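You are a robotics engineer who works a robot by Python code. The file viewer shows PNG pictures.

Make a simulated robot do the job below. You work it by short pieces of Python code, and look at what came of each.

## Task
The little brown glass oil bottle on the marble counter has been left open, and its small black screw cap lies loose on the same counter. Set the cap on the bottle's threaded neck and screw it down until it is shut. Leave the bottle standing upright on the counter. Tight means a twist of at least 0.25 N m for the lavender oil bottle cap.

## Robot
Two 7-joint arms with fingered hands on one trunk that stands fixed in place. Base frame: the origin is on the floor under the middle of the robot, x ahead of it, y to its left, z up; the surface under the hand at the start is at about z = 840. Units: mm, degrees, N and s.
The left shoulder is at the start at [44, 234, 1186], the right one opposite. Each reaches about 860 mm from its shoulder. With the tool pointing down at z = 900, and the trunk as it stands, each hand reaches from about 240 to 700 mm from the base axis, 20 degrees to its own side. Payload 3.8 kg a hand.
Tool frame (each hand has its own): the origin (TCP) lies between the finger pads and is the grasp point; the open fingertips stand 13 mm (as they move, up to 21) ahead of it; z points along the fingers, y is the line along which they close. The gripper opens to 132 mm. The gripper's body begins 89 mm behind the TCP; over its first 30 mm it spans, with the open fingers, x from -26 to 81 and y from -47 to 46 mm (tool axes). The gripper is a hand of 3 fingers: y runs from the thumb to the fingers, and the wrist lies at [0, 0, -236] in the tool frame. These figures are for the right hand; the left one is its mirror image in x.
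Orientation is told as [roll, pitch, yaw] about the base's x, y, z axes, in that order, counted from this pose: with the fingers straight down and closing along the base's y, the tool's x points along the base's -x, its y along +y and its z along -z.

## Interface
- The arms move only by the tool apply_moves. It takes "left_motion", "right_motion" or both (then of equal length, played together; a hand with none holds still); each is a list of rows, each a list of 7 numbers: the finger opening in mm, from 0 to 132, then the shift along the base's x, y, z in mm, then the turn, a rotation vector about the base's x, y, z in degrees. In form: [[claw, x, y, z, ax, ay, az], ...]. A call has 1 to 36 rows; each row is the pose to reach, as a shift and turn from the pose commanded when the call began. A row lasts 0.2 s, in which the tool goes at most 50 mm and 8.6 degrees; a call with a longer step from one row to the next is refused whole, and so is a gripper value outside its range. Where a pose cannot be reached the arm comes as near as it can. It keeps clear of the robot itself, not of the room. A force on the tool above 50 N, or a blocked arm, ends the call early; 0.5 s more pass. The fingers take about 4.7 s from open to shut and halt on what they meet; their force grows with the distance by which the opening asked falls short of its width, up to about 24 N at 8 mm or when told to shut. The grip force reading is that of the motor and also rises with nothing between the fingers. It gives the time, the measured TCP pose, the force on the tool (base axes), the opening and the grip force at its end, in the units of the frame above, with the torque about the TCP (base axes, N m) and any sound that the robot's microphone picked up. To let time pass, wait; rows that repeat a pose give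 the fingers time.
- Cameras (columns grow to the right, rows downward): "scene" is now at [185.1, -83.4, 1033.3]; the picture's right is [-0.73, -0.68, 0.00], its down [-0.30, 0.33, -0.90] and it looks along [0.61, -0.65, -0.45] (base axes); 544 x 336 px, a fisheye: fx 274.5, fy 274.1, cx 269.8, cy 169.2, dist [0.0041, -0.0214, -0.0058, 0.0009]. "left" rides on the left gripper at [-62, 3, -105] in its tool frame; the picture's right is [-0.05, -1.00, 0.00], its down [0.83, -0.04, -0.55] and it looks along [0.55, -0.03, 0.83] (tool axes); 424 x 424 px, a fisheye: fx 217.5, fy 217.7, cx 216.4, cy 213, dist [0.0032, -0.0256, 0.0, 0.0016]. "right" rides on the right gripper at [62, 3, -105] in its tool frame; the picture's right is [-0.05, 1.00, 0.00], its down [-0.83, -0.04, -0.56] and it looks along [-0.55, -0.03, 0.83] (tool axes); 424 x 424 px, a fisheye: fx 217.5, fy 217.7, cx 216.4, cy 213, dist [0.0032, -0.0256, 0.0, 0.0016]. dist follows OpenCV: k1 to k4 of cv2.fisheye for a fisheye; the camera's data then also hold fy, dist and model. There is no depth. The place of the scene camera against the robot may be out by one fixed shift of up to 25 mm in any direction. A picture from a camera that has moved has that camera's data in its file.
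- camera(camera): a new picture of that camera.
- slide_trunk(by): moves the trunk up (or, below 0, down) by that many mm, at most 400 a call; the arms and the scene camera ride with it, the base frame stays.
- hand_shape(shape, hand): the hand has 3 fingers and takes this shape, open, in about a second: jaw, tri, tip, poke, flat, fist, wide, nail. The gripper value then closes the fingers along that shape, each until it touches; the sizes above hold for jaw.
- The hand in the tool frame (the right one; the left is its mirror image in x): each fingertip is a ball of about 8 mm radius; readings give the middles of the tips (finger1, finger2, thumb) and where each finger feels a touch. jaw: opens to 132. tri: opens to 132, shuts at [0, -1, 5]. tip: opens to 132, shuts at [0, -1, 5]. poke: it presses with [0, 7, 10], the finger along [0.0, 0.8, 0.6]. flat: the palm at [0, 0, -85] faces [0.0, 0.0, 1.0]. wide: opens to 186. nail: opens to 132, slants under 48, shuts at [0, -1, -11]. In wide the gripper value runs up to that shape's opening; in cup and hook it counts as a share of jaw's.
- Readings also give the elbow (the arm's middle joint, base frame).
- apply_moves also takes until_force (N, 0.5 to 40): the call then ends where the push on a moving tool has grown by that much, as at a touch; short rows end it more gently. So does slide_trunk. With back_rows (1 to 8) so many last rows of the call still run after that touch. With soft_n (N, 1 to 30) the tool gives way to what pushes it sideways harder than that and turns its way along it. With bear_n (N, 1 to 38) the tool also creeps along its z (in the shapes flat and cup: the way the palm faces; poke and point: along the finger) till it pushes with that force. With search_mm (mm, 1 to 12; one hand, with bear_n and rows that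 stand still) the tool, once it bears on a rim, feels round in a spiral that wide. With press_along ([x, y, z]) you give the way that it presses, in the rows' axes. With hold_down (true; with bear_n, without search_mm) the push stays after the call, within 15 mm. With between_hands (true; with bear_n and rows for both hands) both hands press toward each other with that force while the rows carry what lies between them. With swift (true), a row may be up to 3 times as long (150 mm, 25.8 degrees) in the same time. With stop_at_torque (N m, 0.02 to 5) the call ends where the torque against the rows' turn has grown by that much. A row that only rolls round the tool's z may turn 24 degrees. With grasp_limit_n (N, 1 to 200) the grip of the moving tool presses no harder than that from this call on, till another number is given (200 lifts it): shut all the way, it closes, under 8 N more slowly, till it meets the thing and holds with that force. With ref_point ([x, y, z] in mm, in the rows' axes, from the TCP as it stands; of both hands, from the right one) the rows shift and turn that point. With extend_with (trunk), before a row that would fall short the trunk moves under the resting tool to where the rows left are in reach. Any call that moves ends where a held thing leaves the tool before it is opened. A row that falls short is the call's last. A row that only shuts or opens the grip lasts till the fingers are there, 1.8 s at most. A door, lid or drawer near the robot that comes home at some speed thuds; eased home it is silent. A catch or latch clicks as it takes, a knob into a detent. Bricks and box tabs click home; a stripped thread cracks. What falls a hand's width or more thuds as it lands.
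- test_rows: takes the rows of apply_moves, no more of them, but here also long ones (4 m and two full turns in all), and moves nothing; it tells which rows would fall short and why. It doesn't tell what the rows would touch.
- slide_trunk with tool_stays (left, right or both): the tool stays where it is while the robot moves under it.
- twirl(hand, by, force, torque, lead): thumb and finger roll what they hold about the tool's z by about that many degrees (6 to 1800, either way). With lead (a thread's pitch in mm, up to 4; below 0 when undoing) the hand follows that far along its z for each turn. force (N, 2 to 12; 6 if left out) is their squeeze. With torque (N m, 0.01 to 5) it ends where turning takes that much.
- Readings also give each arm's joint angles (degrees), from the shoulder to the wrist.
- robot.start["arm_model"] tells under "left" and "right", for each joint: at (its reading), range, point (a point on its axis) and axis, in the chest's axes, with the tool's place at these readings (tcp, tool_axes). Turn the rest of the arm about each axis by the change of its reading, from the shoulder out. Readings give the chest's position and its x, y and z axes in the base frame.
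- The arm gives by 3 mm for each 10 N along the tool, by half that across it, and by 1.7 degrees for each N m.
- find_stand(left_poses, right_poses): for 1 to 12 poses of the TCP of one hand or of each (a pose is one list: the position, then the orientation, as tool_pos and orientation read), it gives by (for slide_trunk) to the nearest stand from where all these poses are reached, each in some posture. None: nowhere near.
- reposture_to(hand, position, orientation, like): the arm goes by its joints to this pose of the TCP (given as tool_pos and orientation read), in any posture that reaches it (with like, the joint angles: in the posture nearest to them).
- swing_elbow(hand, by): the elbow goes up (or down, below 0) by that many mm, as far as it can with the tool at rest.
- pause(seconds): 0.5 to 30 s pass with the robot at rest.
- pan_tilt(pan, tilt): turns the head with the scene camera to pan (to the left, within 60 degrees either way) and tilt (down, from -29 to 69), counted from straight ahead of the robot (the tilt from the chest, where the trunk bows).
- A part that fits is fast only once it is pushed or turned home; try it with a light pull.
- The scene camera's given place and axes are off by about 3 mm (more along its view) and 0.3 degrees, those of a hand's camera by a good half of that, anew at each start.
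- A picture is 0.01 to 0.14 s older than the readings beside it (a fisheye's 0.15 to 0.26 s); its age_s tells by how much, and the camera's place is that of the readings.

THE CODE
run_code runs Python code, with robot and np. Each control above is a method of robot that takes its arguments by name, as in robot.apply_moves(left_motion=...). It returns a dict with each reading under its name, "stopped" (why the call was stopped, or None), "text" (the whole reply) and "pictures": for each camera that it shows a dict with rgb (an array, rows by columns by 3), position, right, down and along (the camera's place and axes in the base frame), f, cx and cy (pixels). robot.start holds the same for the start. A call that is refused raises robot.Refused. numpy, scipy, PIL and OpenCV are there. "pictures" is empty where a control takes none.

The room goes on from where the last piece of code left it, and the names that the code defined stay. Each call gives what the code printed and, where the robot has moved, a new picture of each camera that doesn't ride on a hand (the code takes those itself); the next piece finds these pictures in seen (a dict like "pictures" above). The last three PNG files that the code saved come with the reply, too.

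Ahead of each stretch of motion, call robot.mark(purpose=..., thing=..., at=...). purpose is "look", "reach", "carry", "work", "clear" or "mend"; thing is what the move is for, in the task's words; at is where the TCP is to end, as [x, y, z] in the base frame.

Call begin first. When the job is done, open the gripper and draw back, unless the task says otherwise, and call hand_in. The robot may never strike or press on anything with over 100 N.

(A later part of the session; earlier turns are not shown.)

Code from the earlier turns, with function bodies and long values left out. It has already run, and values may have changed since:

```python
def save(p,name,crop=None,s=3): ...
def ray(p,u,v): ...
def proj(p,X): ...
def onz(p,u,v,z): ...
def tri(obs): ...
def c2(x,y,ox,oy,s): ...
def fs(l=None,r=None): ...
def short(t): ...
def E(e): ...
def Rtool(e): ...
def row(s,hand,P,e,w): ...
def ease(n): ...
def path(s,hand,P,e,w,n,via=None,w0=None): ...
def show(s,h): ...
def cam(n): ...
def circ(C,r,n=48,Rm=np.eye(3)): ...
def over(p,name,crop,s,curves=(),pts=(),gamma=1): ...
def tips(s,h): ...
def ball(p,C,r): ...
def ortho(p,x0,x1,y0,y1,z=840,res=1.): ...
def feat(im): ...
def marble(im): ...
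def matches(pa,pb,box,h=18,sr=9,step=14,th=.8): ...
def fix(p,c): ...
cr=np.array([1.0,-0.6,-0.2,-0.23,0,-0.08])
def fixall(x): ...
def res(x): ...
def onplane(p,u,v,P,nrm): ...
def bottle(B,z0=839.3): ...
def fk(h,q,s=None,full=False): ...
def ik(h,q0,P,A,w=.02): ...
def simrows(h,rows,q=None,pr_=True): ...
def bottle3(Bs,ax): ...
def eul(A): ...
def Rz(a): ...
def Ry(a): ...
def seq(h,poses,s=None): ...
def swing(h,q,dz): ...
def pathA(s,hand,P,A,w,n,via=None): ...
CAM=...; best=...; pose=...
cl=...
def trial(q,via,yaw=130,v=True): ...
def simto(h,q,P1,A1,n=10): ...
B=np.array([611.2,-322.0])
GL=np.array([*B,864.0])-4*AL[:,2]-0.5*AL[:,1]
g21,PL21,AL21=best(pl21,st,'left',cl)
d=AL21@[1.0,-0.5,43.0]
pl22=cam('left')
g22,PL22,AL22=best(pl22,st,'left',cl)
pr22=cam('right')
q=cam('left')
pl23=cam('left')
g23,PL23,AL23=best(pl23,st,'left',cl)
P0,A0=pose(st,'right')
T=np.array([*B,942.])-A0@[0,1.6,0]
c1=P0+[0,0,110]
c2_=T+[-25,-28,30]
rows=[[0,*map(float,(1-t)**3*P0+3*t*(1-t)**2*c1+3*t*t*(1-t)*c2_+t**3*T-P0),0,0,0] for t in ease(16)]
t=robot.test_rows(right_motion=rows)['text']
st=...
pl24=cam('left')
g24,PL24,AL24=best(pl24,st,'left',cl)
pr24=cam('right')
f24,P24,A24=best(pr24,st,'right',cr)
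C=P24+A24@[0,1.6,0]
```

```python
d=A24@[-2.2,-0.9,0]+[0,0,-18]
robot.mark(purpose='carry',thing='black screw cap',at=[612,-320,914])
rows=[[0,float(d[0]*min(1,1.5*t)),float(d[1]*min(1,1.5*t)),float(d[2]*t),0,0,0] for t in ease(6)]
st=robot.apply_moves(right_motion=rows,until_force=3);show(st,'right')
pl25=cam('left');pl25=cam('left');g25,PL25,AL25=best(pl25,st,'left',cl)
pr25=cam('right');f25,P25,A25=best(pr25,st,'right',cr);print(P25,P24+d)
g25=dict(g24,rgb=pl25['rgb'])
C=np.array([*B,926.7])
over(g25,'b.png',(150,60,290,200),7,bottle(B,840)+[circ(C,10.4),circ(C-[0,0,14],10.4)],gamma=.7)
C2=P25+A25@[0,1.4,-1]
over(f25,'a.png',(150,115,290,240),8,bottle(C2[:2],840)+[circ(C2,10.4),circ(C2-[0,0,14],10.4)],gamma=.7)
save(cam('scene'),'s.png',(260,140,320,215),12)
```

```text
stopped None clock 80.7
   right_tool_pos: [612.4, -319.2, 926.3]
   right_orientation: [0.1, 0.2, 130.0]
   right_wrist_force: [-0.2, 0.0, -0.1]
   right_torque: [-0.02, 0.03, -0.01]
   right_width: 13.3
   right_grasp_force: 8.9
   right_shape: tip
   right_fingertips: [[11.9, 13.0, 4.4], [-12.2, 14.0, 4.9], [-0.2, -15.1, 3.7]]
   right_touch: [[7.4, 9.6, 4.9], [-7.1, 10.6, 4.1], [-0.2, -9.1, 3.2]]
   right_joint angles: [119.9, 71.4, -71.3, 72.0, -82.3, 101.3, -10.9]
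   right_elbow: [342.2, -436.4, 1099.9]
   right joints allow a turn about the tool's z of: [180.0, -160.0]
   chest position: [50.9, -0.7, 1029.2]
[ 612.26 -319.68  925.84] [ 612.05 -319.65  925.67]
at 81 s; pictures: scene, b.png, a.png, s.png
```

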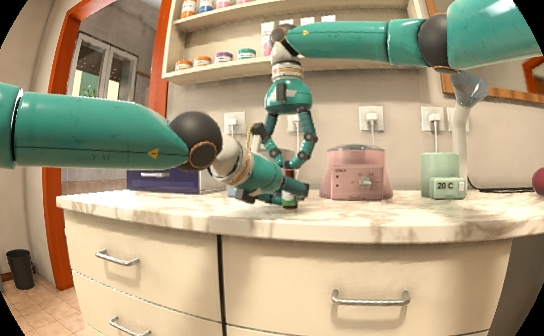

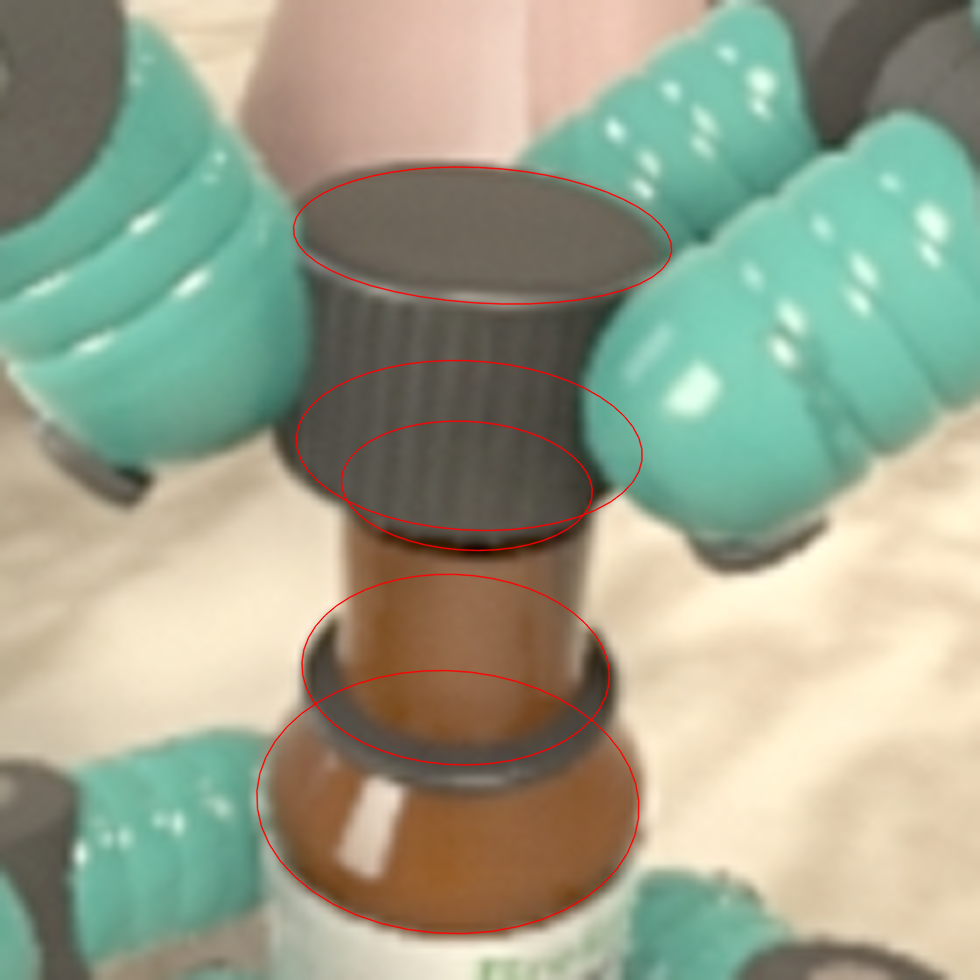

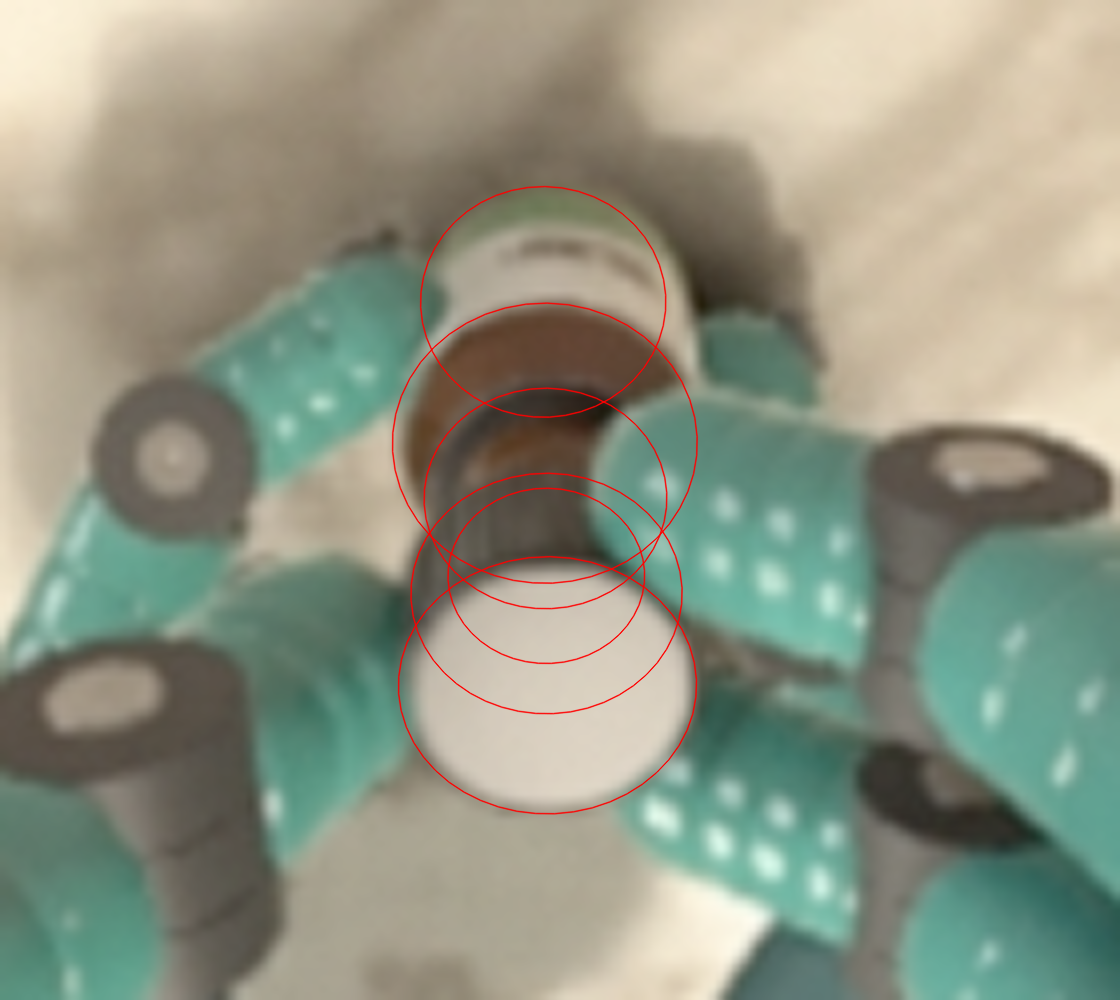

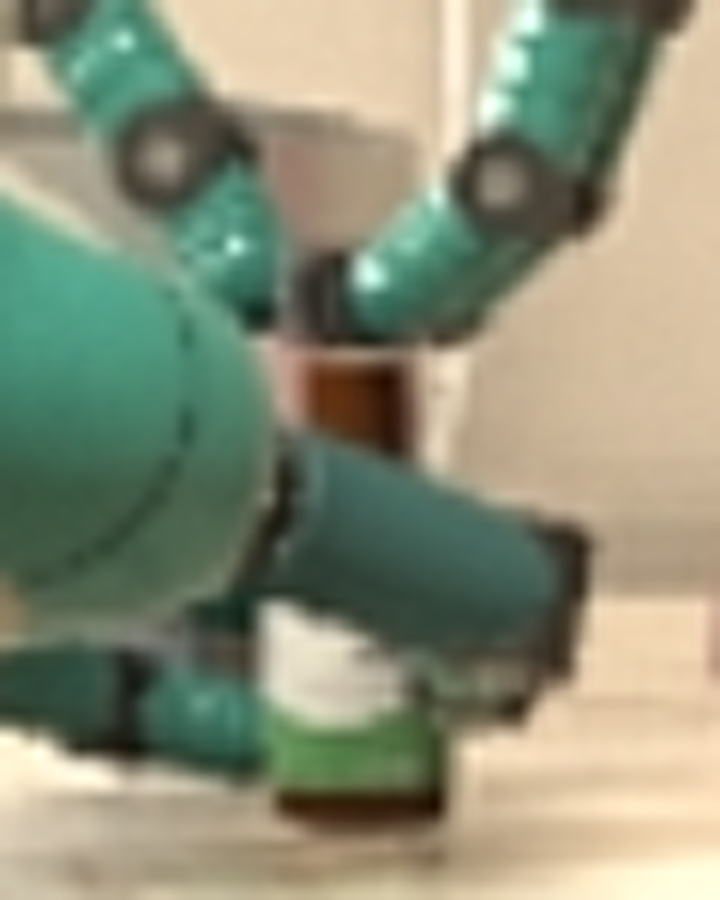

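```python
d=A25@[0.3,0.8,0]
rows=[[0,float(d[0]),float(d[1]),-float(z),0,0,0] for z in np.arange(1,14.5,1.2)]
st=robot.apply_moves(right_motion=rows,until_force=3.5);show(st,'right');print(st['left_wrist_force'])
def look(tag=''):
    global pL,pR
    pL=cam('left');pL=cam('left');pR=cam('right')
    f,P,A=best(pR,st,'right',cr);print('P',P)
    g=dict(g24,rgb=pL['rgb']);C=np.array([*B,P[2]+1])
    over(g,'b.png',(140,80,300,240),6,bottle(B,840)[1:2]+[circ(C,10.4),circ(C-[0,0,14],10.4)],gamma=.7)
    over(f,'a.png',(140,125,300,250),6,gamma=.7)
    save(cam('scene'),'s.png',(260,140,320,215),9)
    hist.append((st,pL,pR))
hist=[]
look()
```

```text
stopped stopped in row 11 (right hand): the force on the tool changed by as much as was asked; the commanded pose now lies on the row's line, as far along as the tool got clock 83.5
   right_tool_pos: [612.1, -320.3, 914.8]
   right_orientation: [0.1, 0.2, 130.0]
   right_wrist_force: [0.0, 1.0, 1.8]
   right_torque: [-0.02, 0.04, -0.01]
   right_width: 13.2
   right_grasp_force: 8.9
   right_shape: tip
   right_fingertips: [[11.9, 13.0, 4.4], [-12.2, 14.0, 4.9], [-0.2, -15.1, 3.7]]
   right_touch: [[6.8, 9.6, 5.6], [-6.8, 10.0, 5.2], [-0.1, -9.2, 4.0]]
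   right_joint angles: [118.7, 71.7, -71.4, 72.9, -82.5, 100.1, -10.7]
   right_elbow: [343.5, -436.0, 1097.1]
   right joints allow a turn about the tool's z of: [180.0, -160.0]
   chest position: [50.9, -0.7, 1029.2]
   stopped in row 11 (right hand): the force on the tool changed by as much as was asked; the commanded pose now lies on the row's line, as far along as the tool got
[0.8, 0.3, 0.3]
P [ 612.14 -320.62  914.99]
at 84 s; pictures: scene, b.png, a.png, s.png
```

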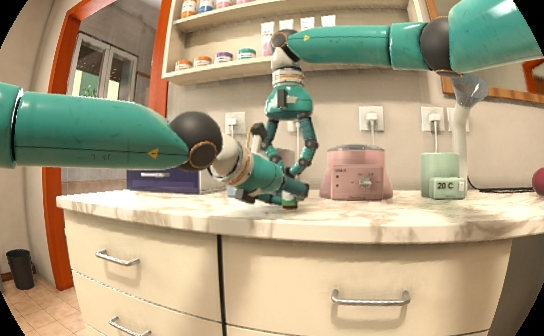

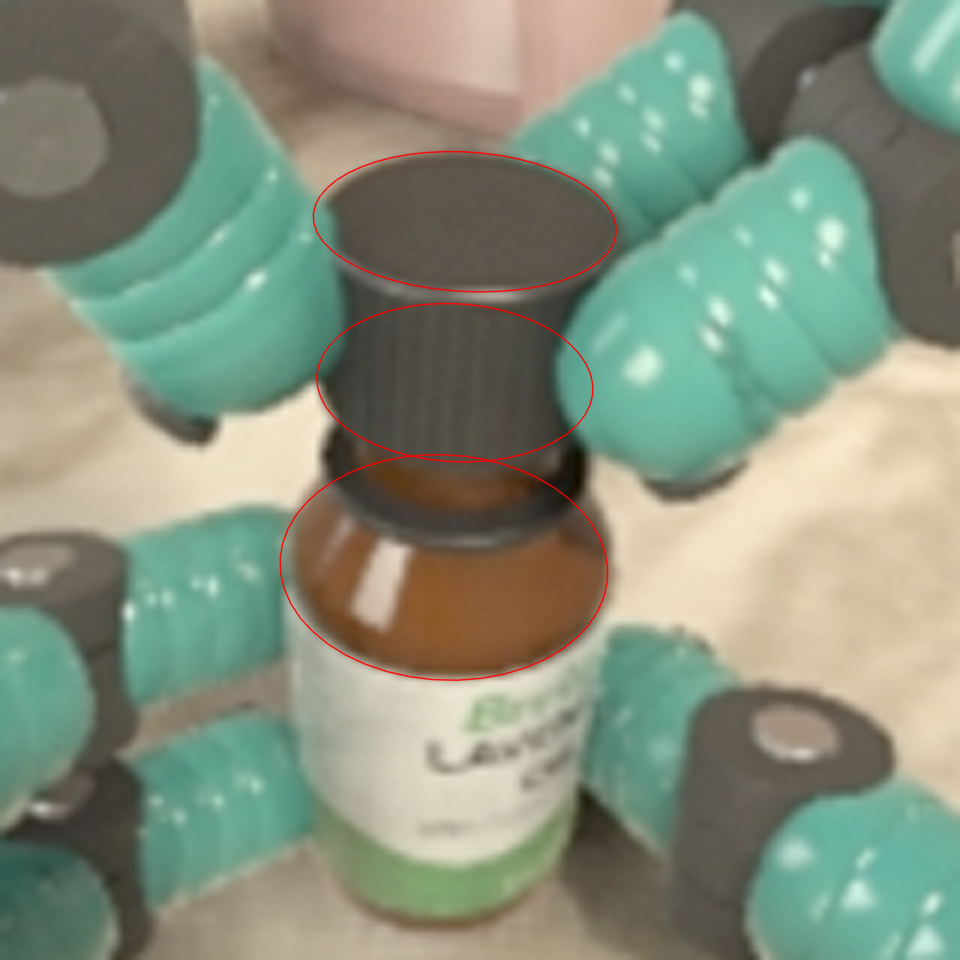

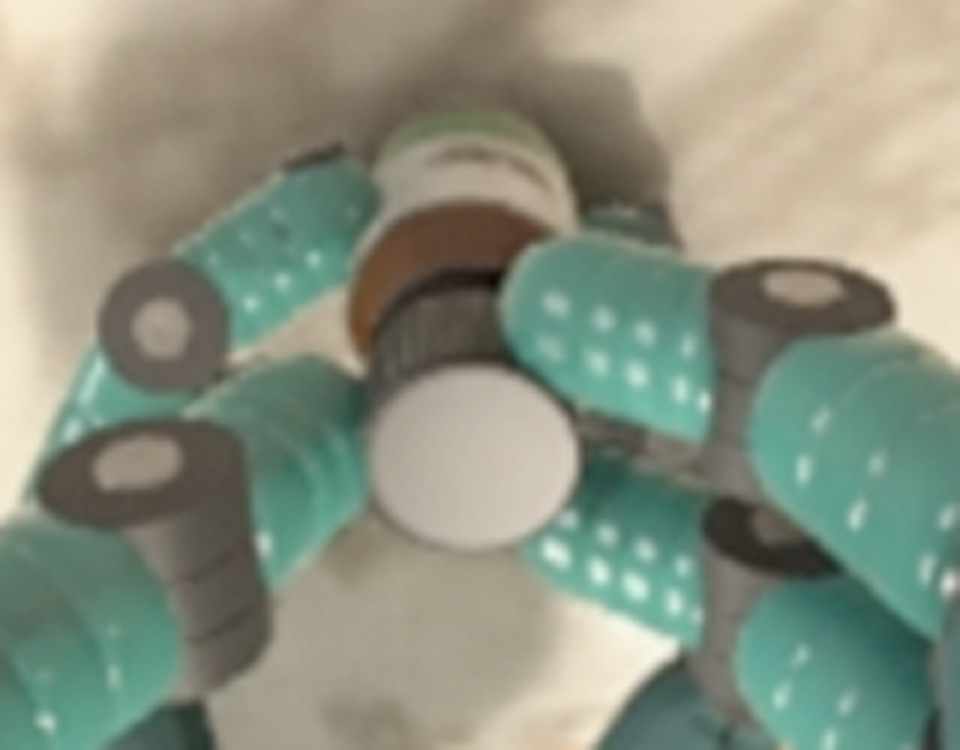

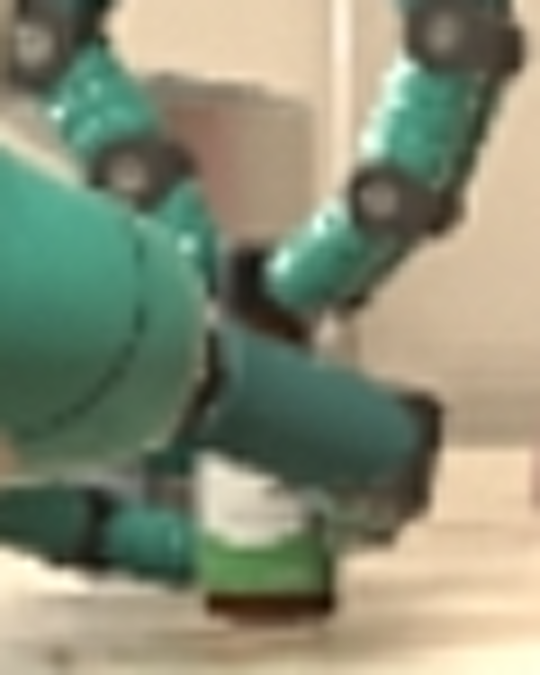

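```python
robot.mark(purpose='work',thing='black screw cap',at=[612,-320,910])
st=robot.twirl(hand='right',by=180,force=6,torque=0.12,lead=2.5)
show(st,'right');print(st['left_wrist_force'],st['left_torque'])
look()
```

```text
stopped None clock 96.5
   right_tool_pos: [612.1, -319.3, 913.4]
   right_orientation: [-0.1, 0.4, 129.8]
   right_wrist_force: [-1.0, 0.4, -0.1]
   right_mean force: [0.34, 0.31, 0.05]
   right_torque: [0.01, 0.01, 0.01]
   right_width: 19.8
   right_grasp_force: 0.0
   right_shape: tip
   right_fingertips: [[11.9, 17.8, 5.1], [-12.0, 18.3, 4.9], [0.3, -19.0, 3.0]]
   right_joint angles: [114.5, 70.9, -64.4, 73.5, -86.1, 102.6, -10.0]
   right_elbow: [345.5, -437.1, 1084.8]
   chest position: [50.9, -0.7, 1029.2]
   fingers rolled: 180.0
   strokes: 3
[0.1, 0.2, 0.8] [0.04, -0.01, 0.0]
P [ 611.58 -320.1   913.16]
at 97 s; pictures: scene, b.png, a.png, s.png
```

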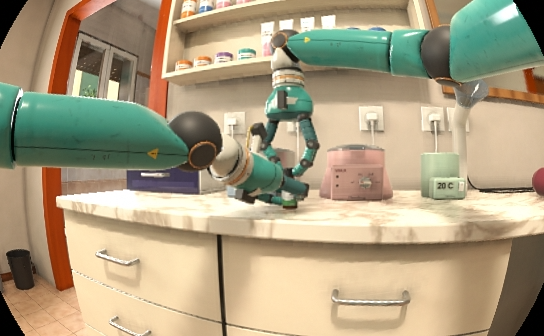

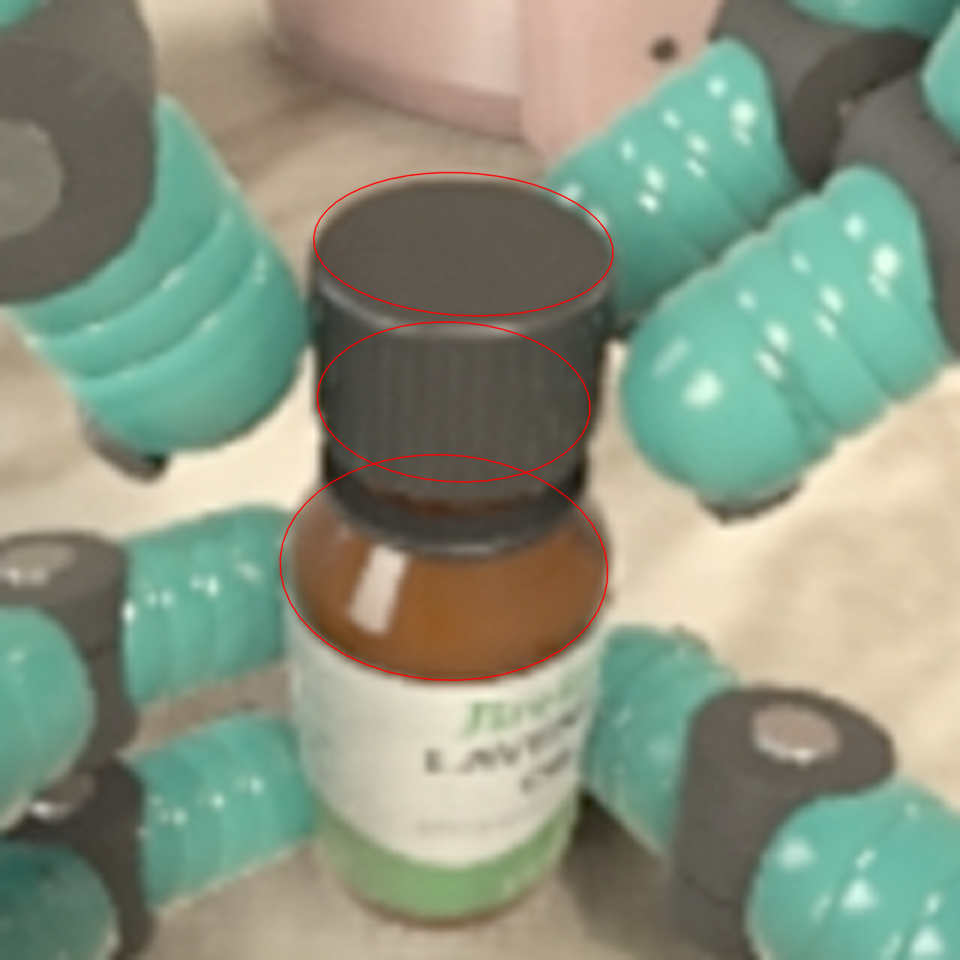

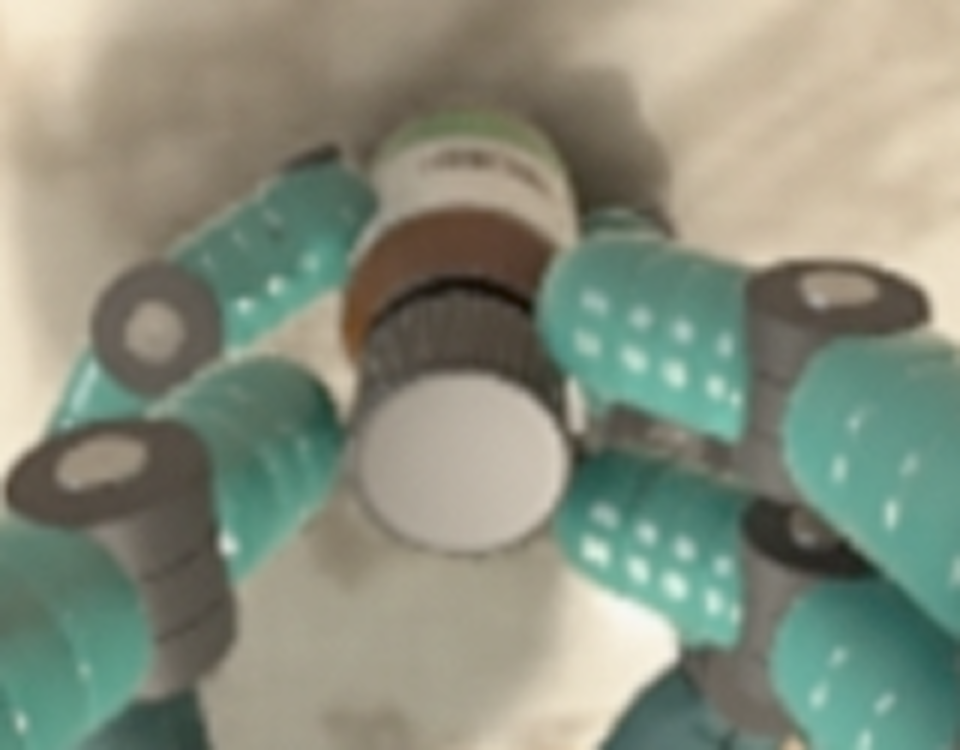

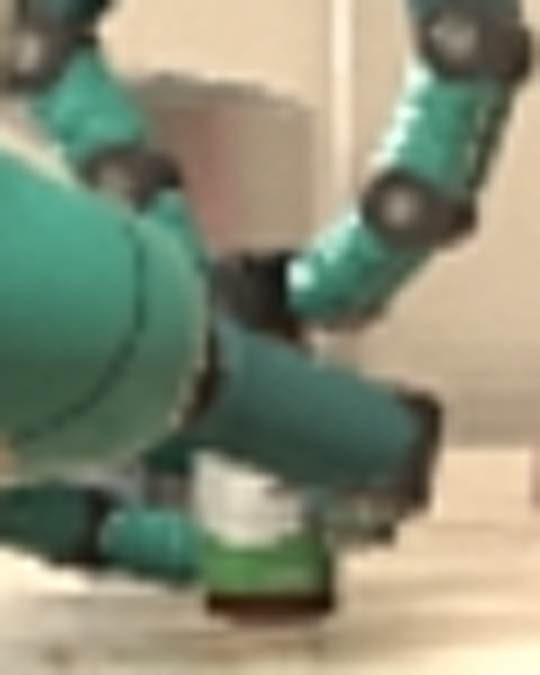

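```python
st=robot.twirl(hand='right',by=420,force=8,torque=0.12,lead=3)
show(st,'right');print(st['left_wrist_force'],st['left_torque'])
look()
```

```text
stopped the twist at the wrist rose to the torque asked for clock 110.5
   right_tool_pos: [609.8, -318.6, 911.4]
   right_orientation: [-0.4, 0.2, 7.5]
   right_wrist_force: [0.5, 0.2, -0.3]
   right_mean force: [-0.74, -0.07, 0.33]
   right_torque: [-0.01, -0.01, 0.02]
   right_width: 17.2
   right_grasp_force: 0.0
   right_shape: tip
   right_fingertips: [[12.3, 14.0, 5.1], [-12.3, 14.2, 5.0], [0.1, -20.0, 3.7]]
   right_touch: [[7.8, 6.9, 5.1], -, [0.4, -11.6, 3.7]]
   right_joint angles: [113.3, 70.3, -62.3, 73.4, -87.2, 103.8, 112.5]
   right_elbow: [347.8, -440.3, 1075.8]
   chest position: [50.9, -0.6, 1029.2]
   fingers rolled: 127.0
   strokes: 3
   stopped: the twist at the wrist rose to the torque asked for
[0.1, 1.3, 0.9] [-0.03, 0.03, -0.01]
P [ 610.53 -319.14  911.4 ]
at 111 s; pictures: scene, b.png, a.png, s.png
```

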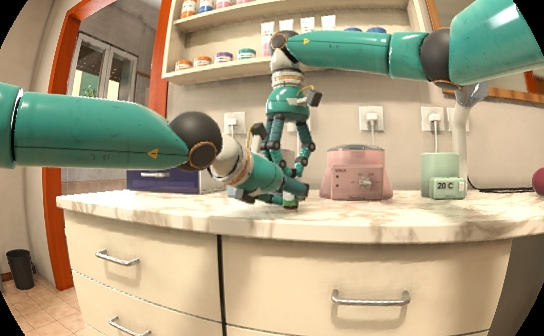

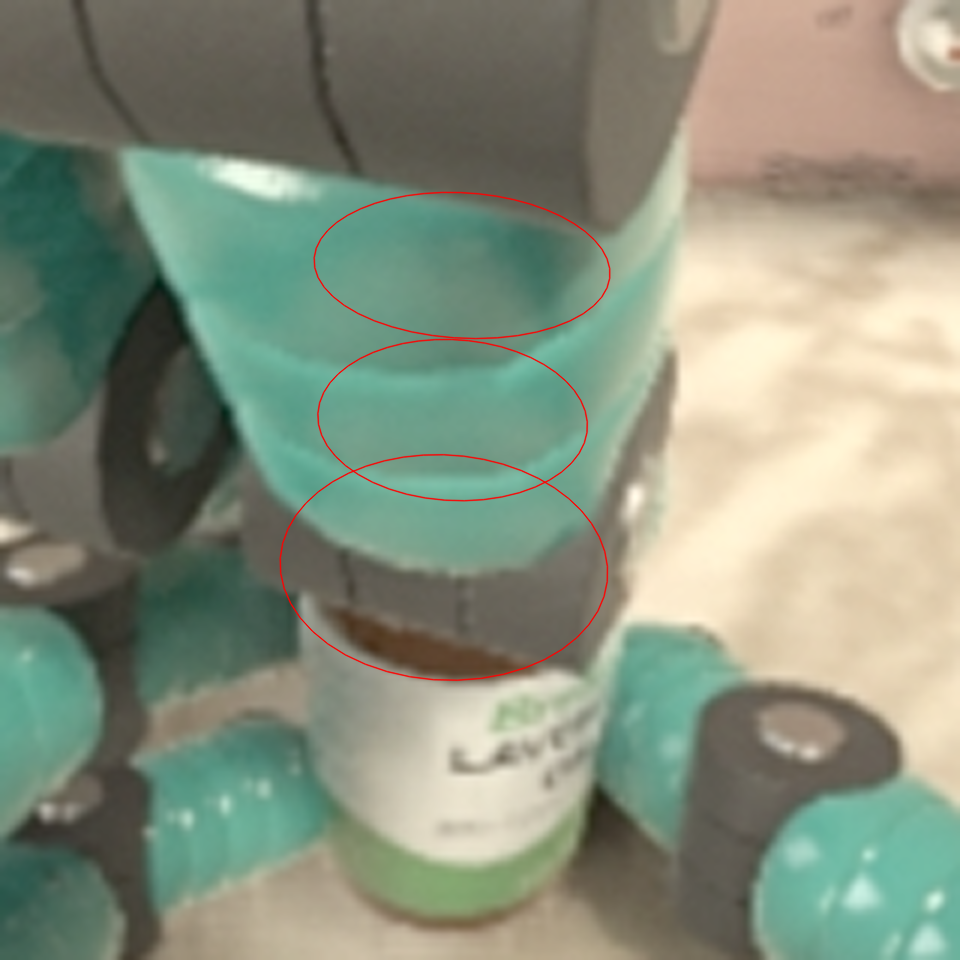

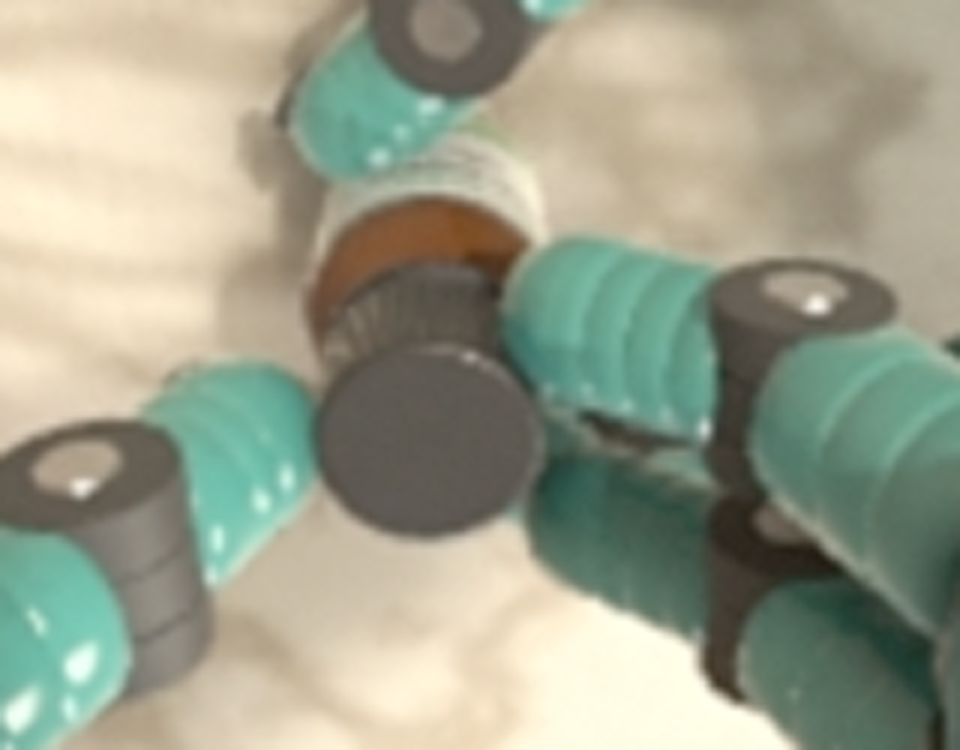

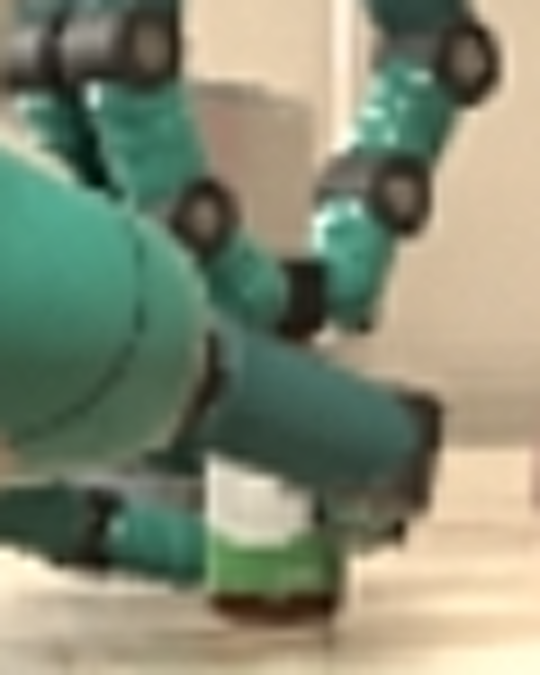

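```python
def toolcam(p,h='right'):
    q=dict(p);q['position']=CAM[h][0].copy()
    al=np.array([-55.4,-2.83,83.19]);al/=np.linalg.norm(al);r=np.array([-5.21,99.86,-.07]);r-=al*(r@al);r/=np.linalg.norm(r)
    q['along']=al;q['right']=r;q['down']=np.cross(al,r);return fix(q,cr)
tc=toolcam(pR)
for z in (-1,0,1):
    print(z,[onz(tc,*c2(*uv,140,125,6),z) for uv in ((474,456),(463,461),(428,441))])
Ct=onz(tc,*c2(428,441,140,125,6),0)
over(tc,'a.png',(140,125,300,250),7,[circ(Ct,10.2),circ(Ct+[0,0,14.5],10.6),circ(Ct+[0,0,28.3],14),circ(Ct+[0,0,70],14)],gamma=.7)
save(pL,'l.png',s=2);save(cam('scene'),'s.png',(220,70,350,220),7)
show(st,'left')
```

```text
-1 [array([ 0.35,  1.99, -1.  ]), array([-0.14,  0.95, -1.  ]), array([ 2.17, -2.16, -1.  ])]
0 [array([-0.24,  1.97,  0.  ]), array([-0.74,  0.92,  0.  ]), array([ 1.59, -2.22,  0.  ])]
1 [array([-0.84,  1.96,  1.  ]), array([-1.33,  0.89,  1.  ]), array([ 1.02, -2.28,  1.  ])]
stopped the twist at the wrist rose to the torque asked for clock 110.5
   left_tool_pos: [608.7, -318.4, 864.1]
   left_orientation: [-0.3, -69.7, -62.8]
   left_wrist_force: [0.1, 1.3, 0.9]
   left_mean force: [1.2, 0.2, 0.62]
   left_torque: [-0.03, 0.03, -0.01]
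   left_width: 23.0
   left_grasp_force: 19.7
   left_shape: jaw
   left_fingertips: [[-11.6, 18.1, 4.2], [11.5, 18.2, 3.6], [0.1, -20.4, 5.0]]
   left_touch: [[-11.6, 13.3, 2.2], [11.6, 12.7, 4.5], [0.0, -13.9, 4.3]]
   left_joint angles: [109.4, 14.5, -72.1, 67.0, -134.9, 21.8, -55.6]
   left_elbow: [404.1, 160.7, 962.7]
   chest position: [50.9, -0.6, 1029.2]
   fingers rolled: 127.0
   strokes: 3
   stopped: the twist at the wrist rose to the torque asked for
at 111 s; pictures: a.png, l.png, s.png
```

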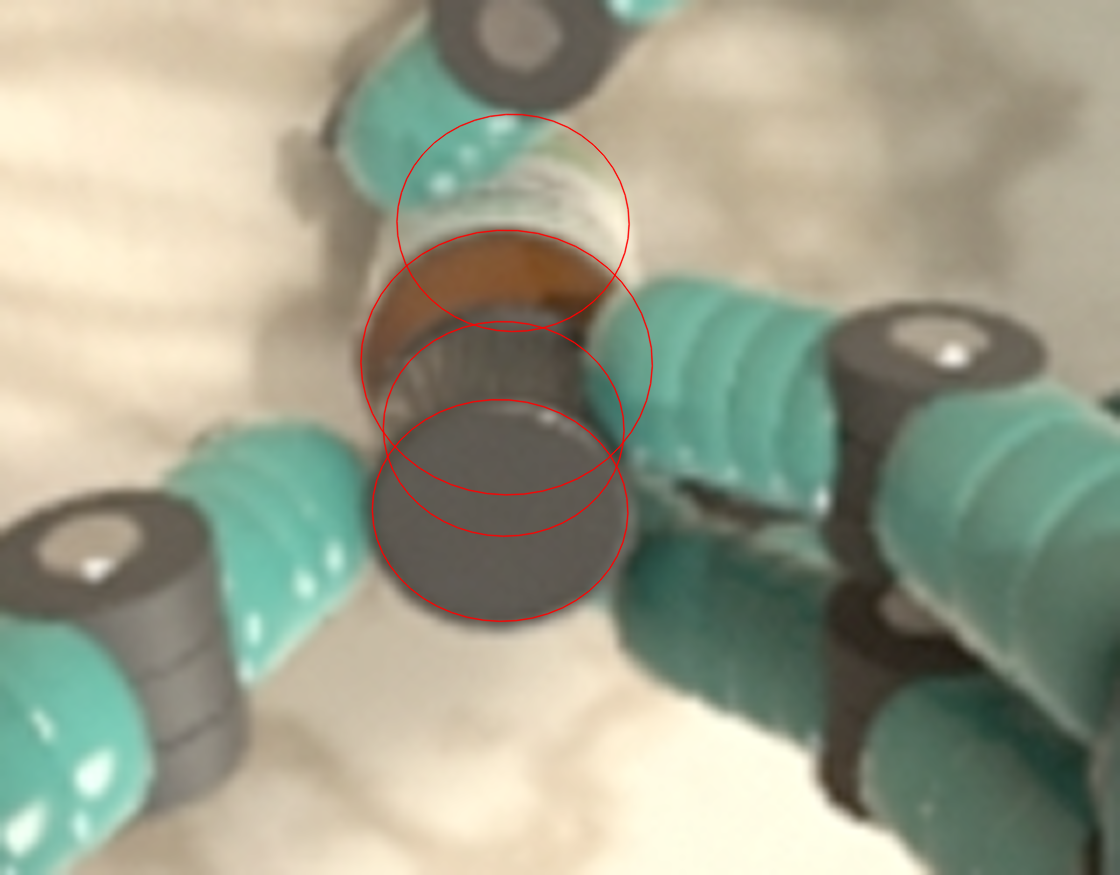

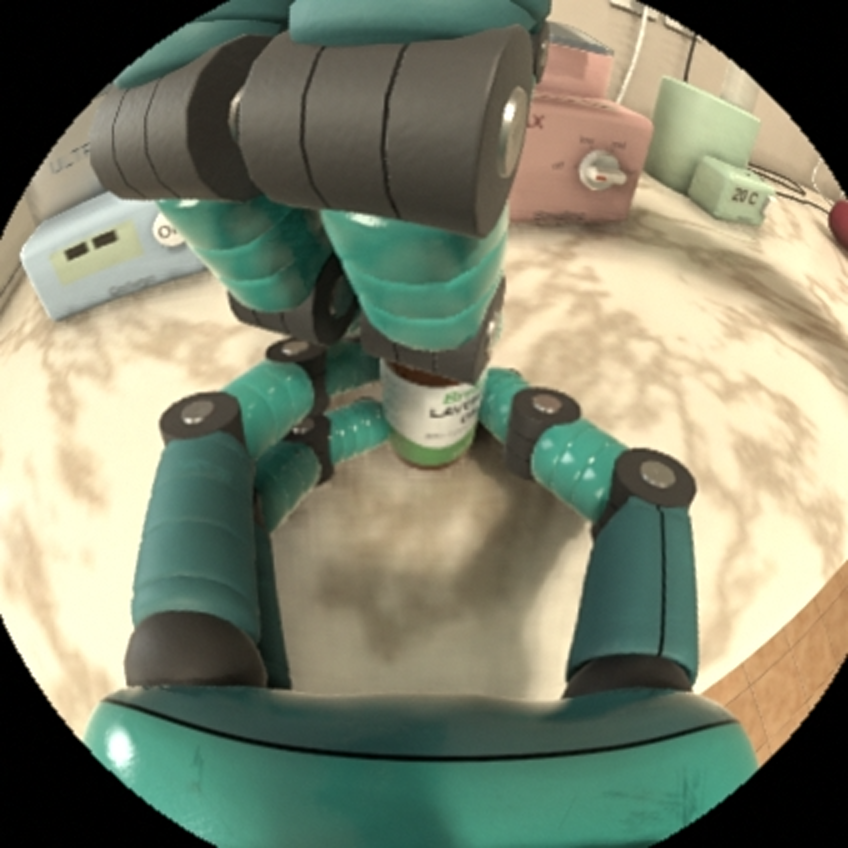

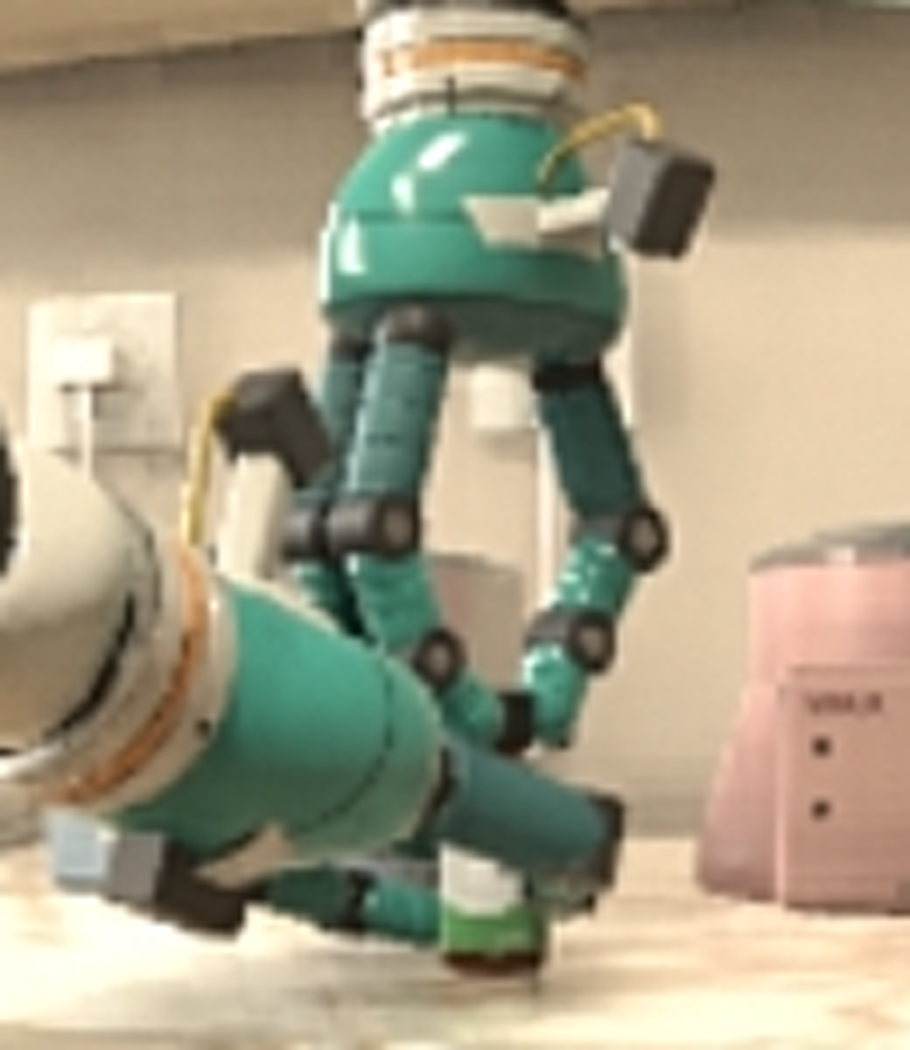

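```python
A=Rtool(st['right_orientation']);d=A@[1.5,-3.2,1.0]
st=robot.apply_moves(right_motion=[[25,0,0,0,0,0,0],[25,*map(float,d*.5),0,0,0],[25,*map(float,d),0,0,0]]);show(st,'right')
q=cam('right');q=cam('right');over(toolcam(q),'c.png',(140,125,300,250),6,[circ([0,1.2,-1],10.2)],gamma=.7)
st=robot.apply_moves(right_motion=[[0,0,0,0,0,0,0]],left_motion=[[0,0,0,0,0,0,0]],grasp_limit_n=24);show(st,'right');show(st,'left')
look()
over(toolcam(q),'c.png',(140,125,300,250),6,[circ([0,1.2,-1],10.2)],gamma=.7)
over(toolcam(pR),'a.png',(140,125,300,250),6,[circ([0,1.2,-1],10.2)],gamma=.7)
over(dict(g24,rgb=pL['rgb']),'b.png',(160,160,280,250),8,bottle(B,840)[:2])
```

```text
stopped None clock 112.0
   right_tool_pos: [609.2, -323.4, 911.1]
   right_orientation: [-0.4, 0.2, 7.5]
   right_wrist_force: [-0.5, -0.8, 0.1]
   right_torque: [0.0, -0.02, 0.02]
   right_width: 23.5
   right_grasp_force: 0.1
   right_shape: tip
   right_fingertips: [[12.1, 18.6, 4.4], [-12.1, 19.5, 4.8], [0.6, -21.2, 3.9]]
   right_joint angles: [113.0, 70.7, -62.3, 73.5, -87.1, 103.7, 112.2]
   right_elbow: [344.9, -439.0, 1077.5]
   right joints allow a turn about the tool's z of: [60.0, -280.0]
   chest position: [50.9, -0.7, 1029.2]
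stopped None clock 113.5
   right_tool_pos: [609.3, -323.3, 910.8]
   right_orientation: [-0.4, 0.2, 7.5]
   right_wrist_force: [-0.5, -0.2, -0.2]
   right_mean force: [0.25, -0.22, 0.21]
   right_torque: [0.01, 0.03, 0.01]
   right_width: 13.4
   right_grasp_force: 19.5
   right_shape: tip
   right_fingertips: [[11.9, 15.4, 4.9], [-11.5, 12.8, 5.3], [0.5, -14.7, 3.3]]
   right_touch: [[7.8, 10.9, 4.7], [-8.1, 8.8, 4.8], [0.1, -7.7, 3.3]]
   right_joint angles: [113.0, 70.7, -62.3, 73.5, -87.1, 103.6, 112.2]
   right_elbow: [344.9, -439.0, 1077.5]
   right joints allow a turn about the tool's z of: [60.0, -280.0]
   chest position: [50.9, -0.7, 1029.2]
stopped None clock 113.5
   left_tool_pos: [608.9, -318.4, 864.4]
   left_orientation: [-0.2, -69.9, -62.9]
   left_wrist_force: [0.0, 0.3, 0.5]
   left_mean force: [-0.29, 0.17, 0.71]
   left_torque: [-0.03, -0.01, -0.03]
   left_width: 23.4
   left_grasp_force: 23.7
   left_shape: jaw
   left_fingertips: [[-11.6, 18.1, 4.2], [11.5, 18.2, 3.6], [0.1, -20.4, 5.0]]
   left_touch: [[-11.1, 12.6, 3.4], [10.8, 12.1, 5.0], [0.1, -13.8, 4.4]]
   left_joint angles: [109.3, 14.5, -72.0, 67.0, -135.0, 21.8, -55.6]
   left_elbow: [402.9, 159.4, 961.5]
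   left joints allow a turn about the tool's z of: [170.0, -290.0]
   chest position: [50.9, -0.7, 1029.2]
P [ 609.55 -322.97  910.51]
at 114 s; pictures: scene, c.png, a.png, b.png
```

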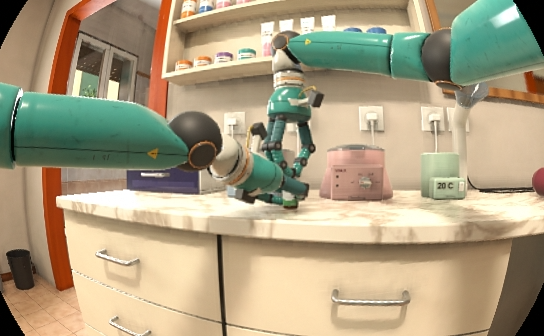

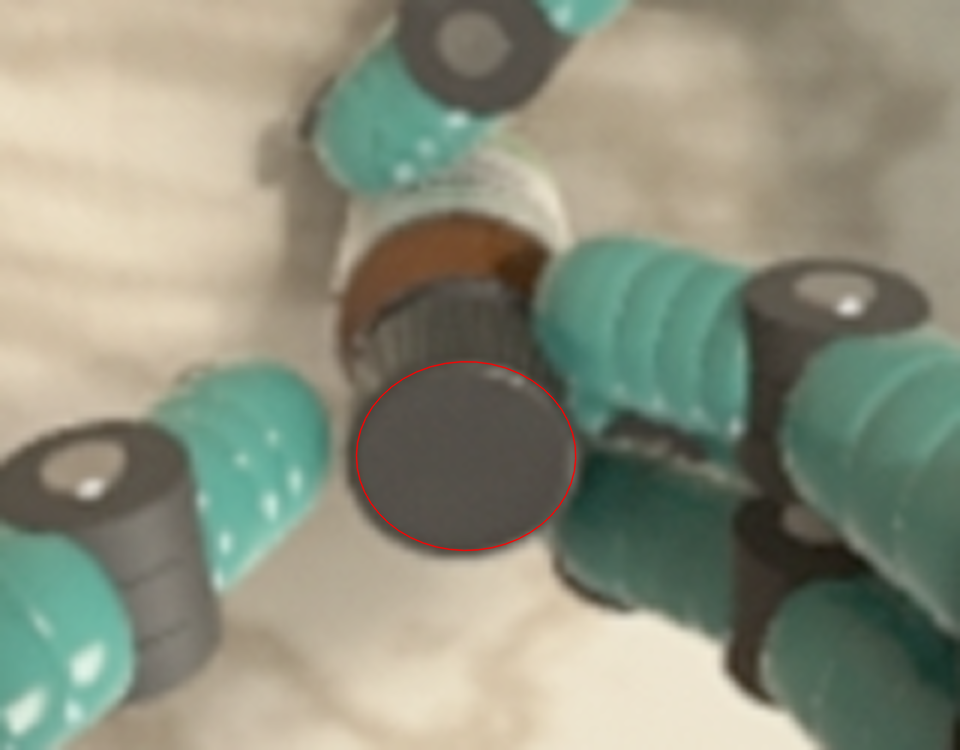

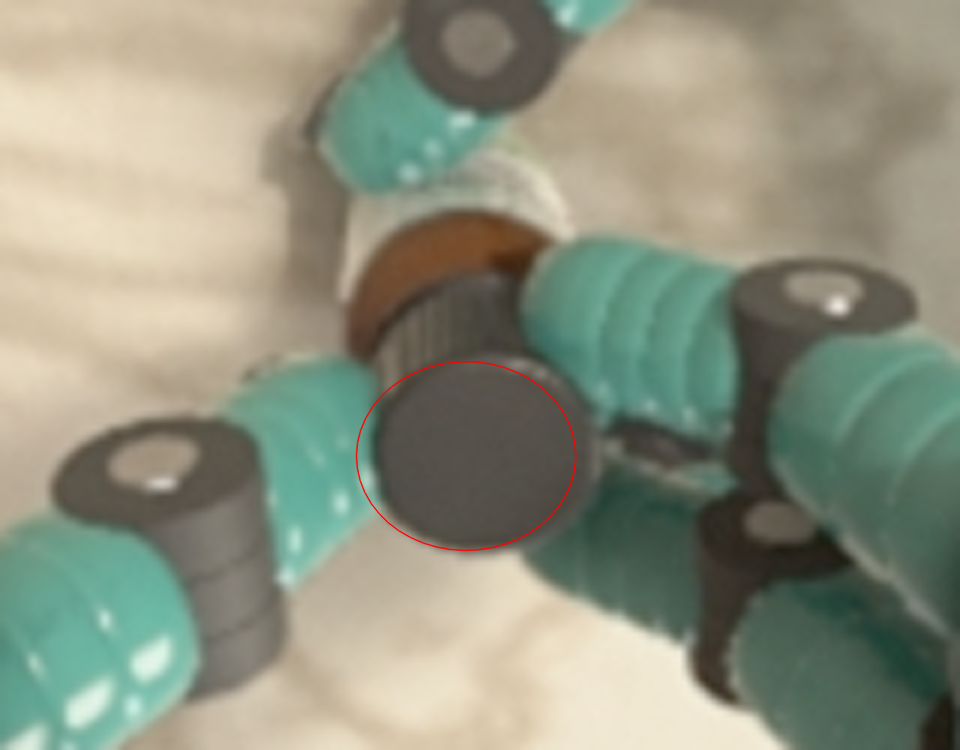

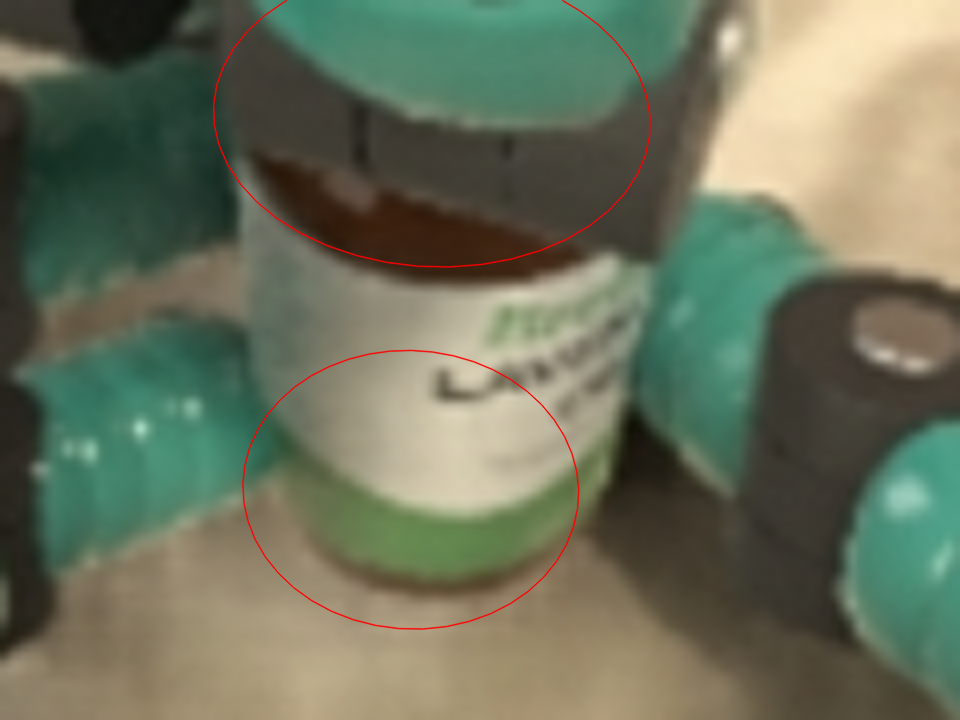

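```python
A=Rtool(st['right_orientation']);ref=A@[0.4,2.9,0];sh=A@[0,-1.4,0]
angs=np.arange(2,46,2.)
rows=[[0,*map(float,sh*min(1,a/8)),0,0,-float(a)] for a in angs]
print(robot.test_rows(right_motion=rows)['text'].split('\n')[0])
st=robot.apply_moves(right_motion=rows,ref_point=list(map(float,ref)),stop_at_torque=0.31);show(st,'right');show(st,'left')
look()
over(toolcam(pR),'a.png',(140,125,300,250),6,[circ([0,1.2,-1],10.2)],gamma=.7)
over(dict(g24,rgb=pL['rgb']),'b.png',(160,130,280,250),8,bottle(B,840)[:2])
```

```text
every row is in reach
stopped stopped in row 22 (right hand): the torque grew by the amount asked; the commanded pose is now the measured one clock 121.7
   right_tool_pos: [608.3, -323.9, 909.9]
   right_orientation: [-0.2, 0.2, -34.7]
   right_wrist_force: [-0.4, 1.1, -0.2]
   right_torque: [0.0, -0.02, 0.3]
   right_width: 13.0
   right_grasp_force: 23.9
   right_shape: tip
   right_fingertips: [[12.0, 12.5, 4.1], [-11.9, 14.1, 4.7], [1.3, -12.9, 2.5]]
   right_touch: [[8.9, 9.1, 4.4], [-7.3, 10.4, 4.8], [0.2, -8.2, 2.6]]
   right_joint angles: [112.6, 71.1, -61.9, 73.9, -86.8, 103.6, 154.5]
   right_elbow: [341.4, -439.4, 1077.8]
   right joints allow a turn about the tool's z of: [10.0, -320.0]
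   chest position: [51.0, -0.7, 1029.2]
   stopped in row 22 (right hand): the torque grew by the amount asked; the commanded pose is now the measured one
stopped stopped in row 22 (right hand): the torque grew by the amount asked; the commanded pose is now the measured one clock 121.7
   left_tool_pos: [607.1, -319.2, 865.0]
   left_orientation: [0.1, -69.6, -64.2]
   left_wrist_force: [0.5, -2.1, 0.3]
   left_torque: [0.04, 0.02, -0.27]
   left_width: 23.3
   left_grasp_force: 24.1
   left_shape: jaw
   left_fingertips: [[-12.4, 19.0, 4.9], [12.1, 18.3, 5.0], [-1.2, -18.1, 2.9]]
   left_touch: [[-10.7, 13.8, 3.0], [10.9, 14.2, 5.4], [0.0, -12.6, 4.3]]
   left_joint angles: [110.4, 14.8, -73.6, 66.6, -132.1, 20.5, -57.2]
   left_elbow: [406.2, 160.9, 968.1]
   chest position: [51.0, -0.7, 1029.2]
   stopped in row 22 (right hand): the torque grew by the amount asked; the commanded pose is now the measured one
P [ 608.35 -323.47  910.17]
at 122 s; pictures: scene, s.png, a.png, b.png
```

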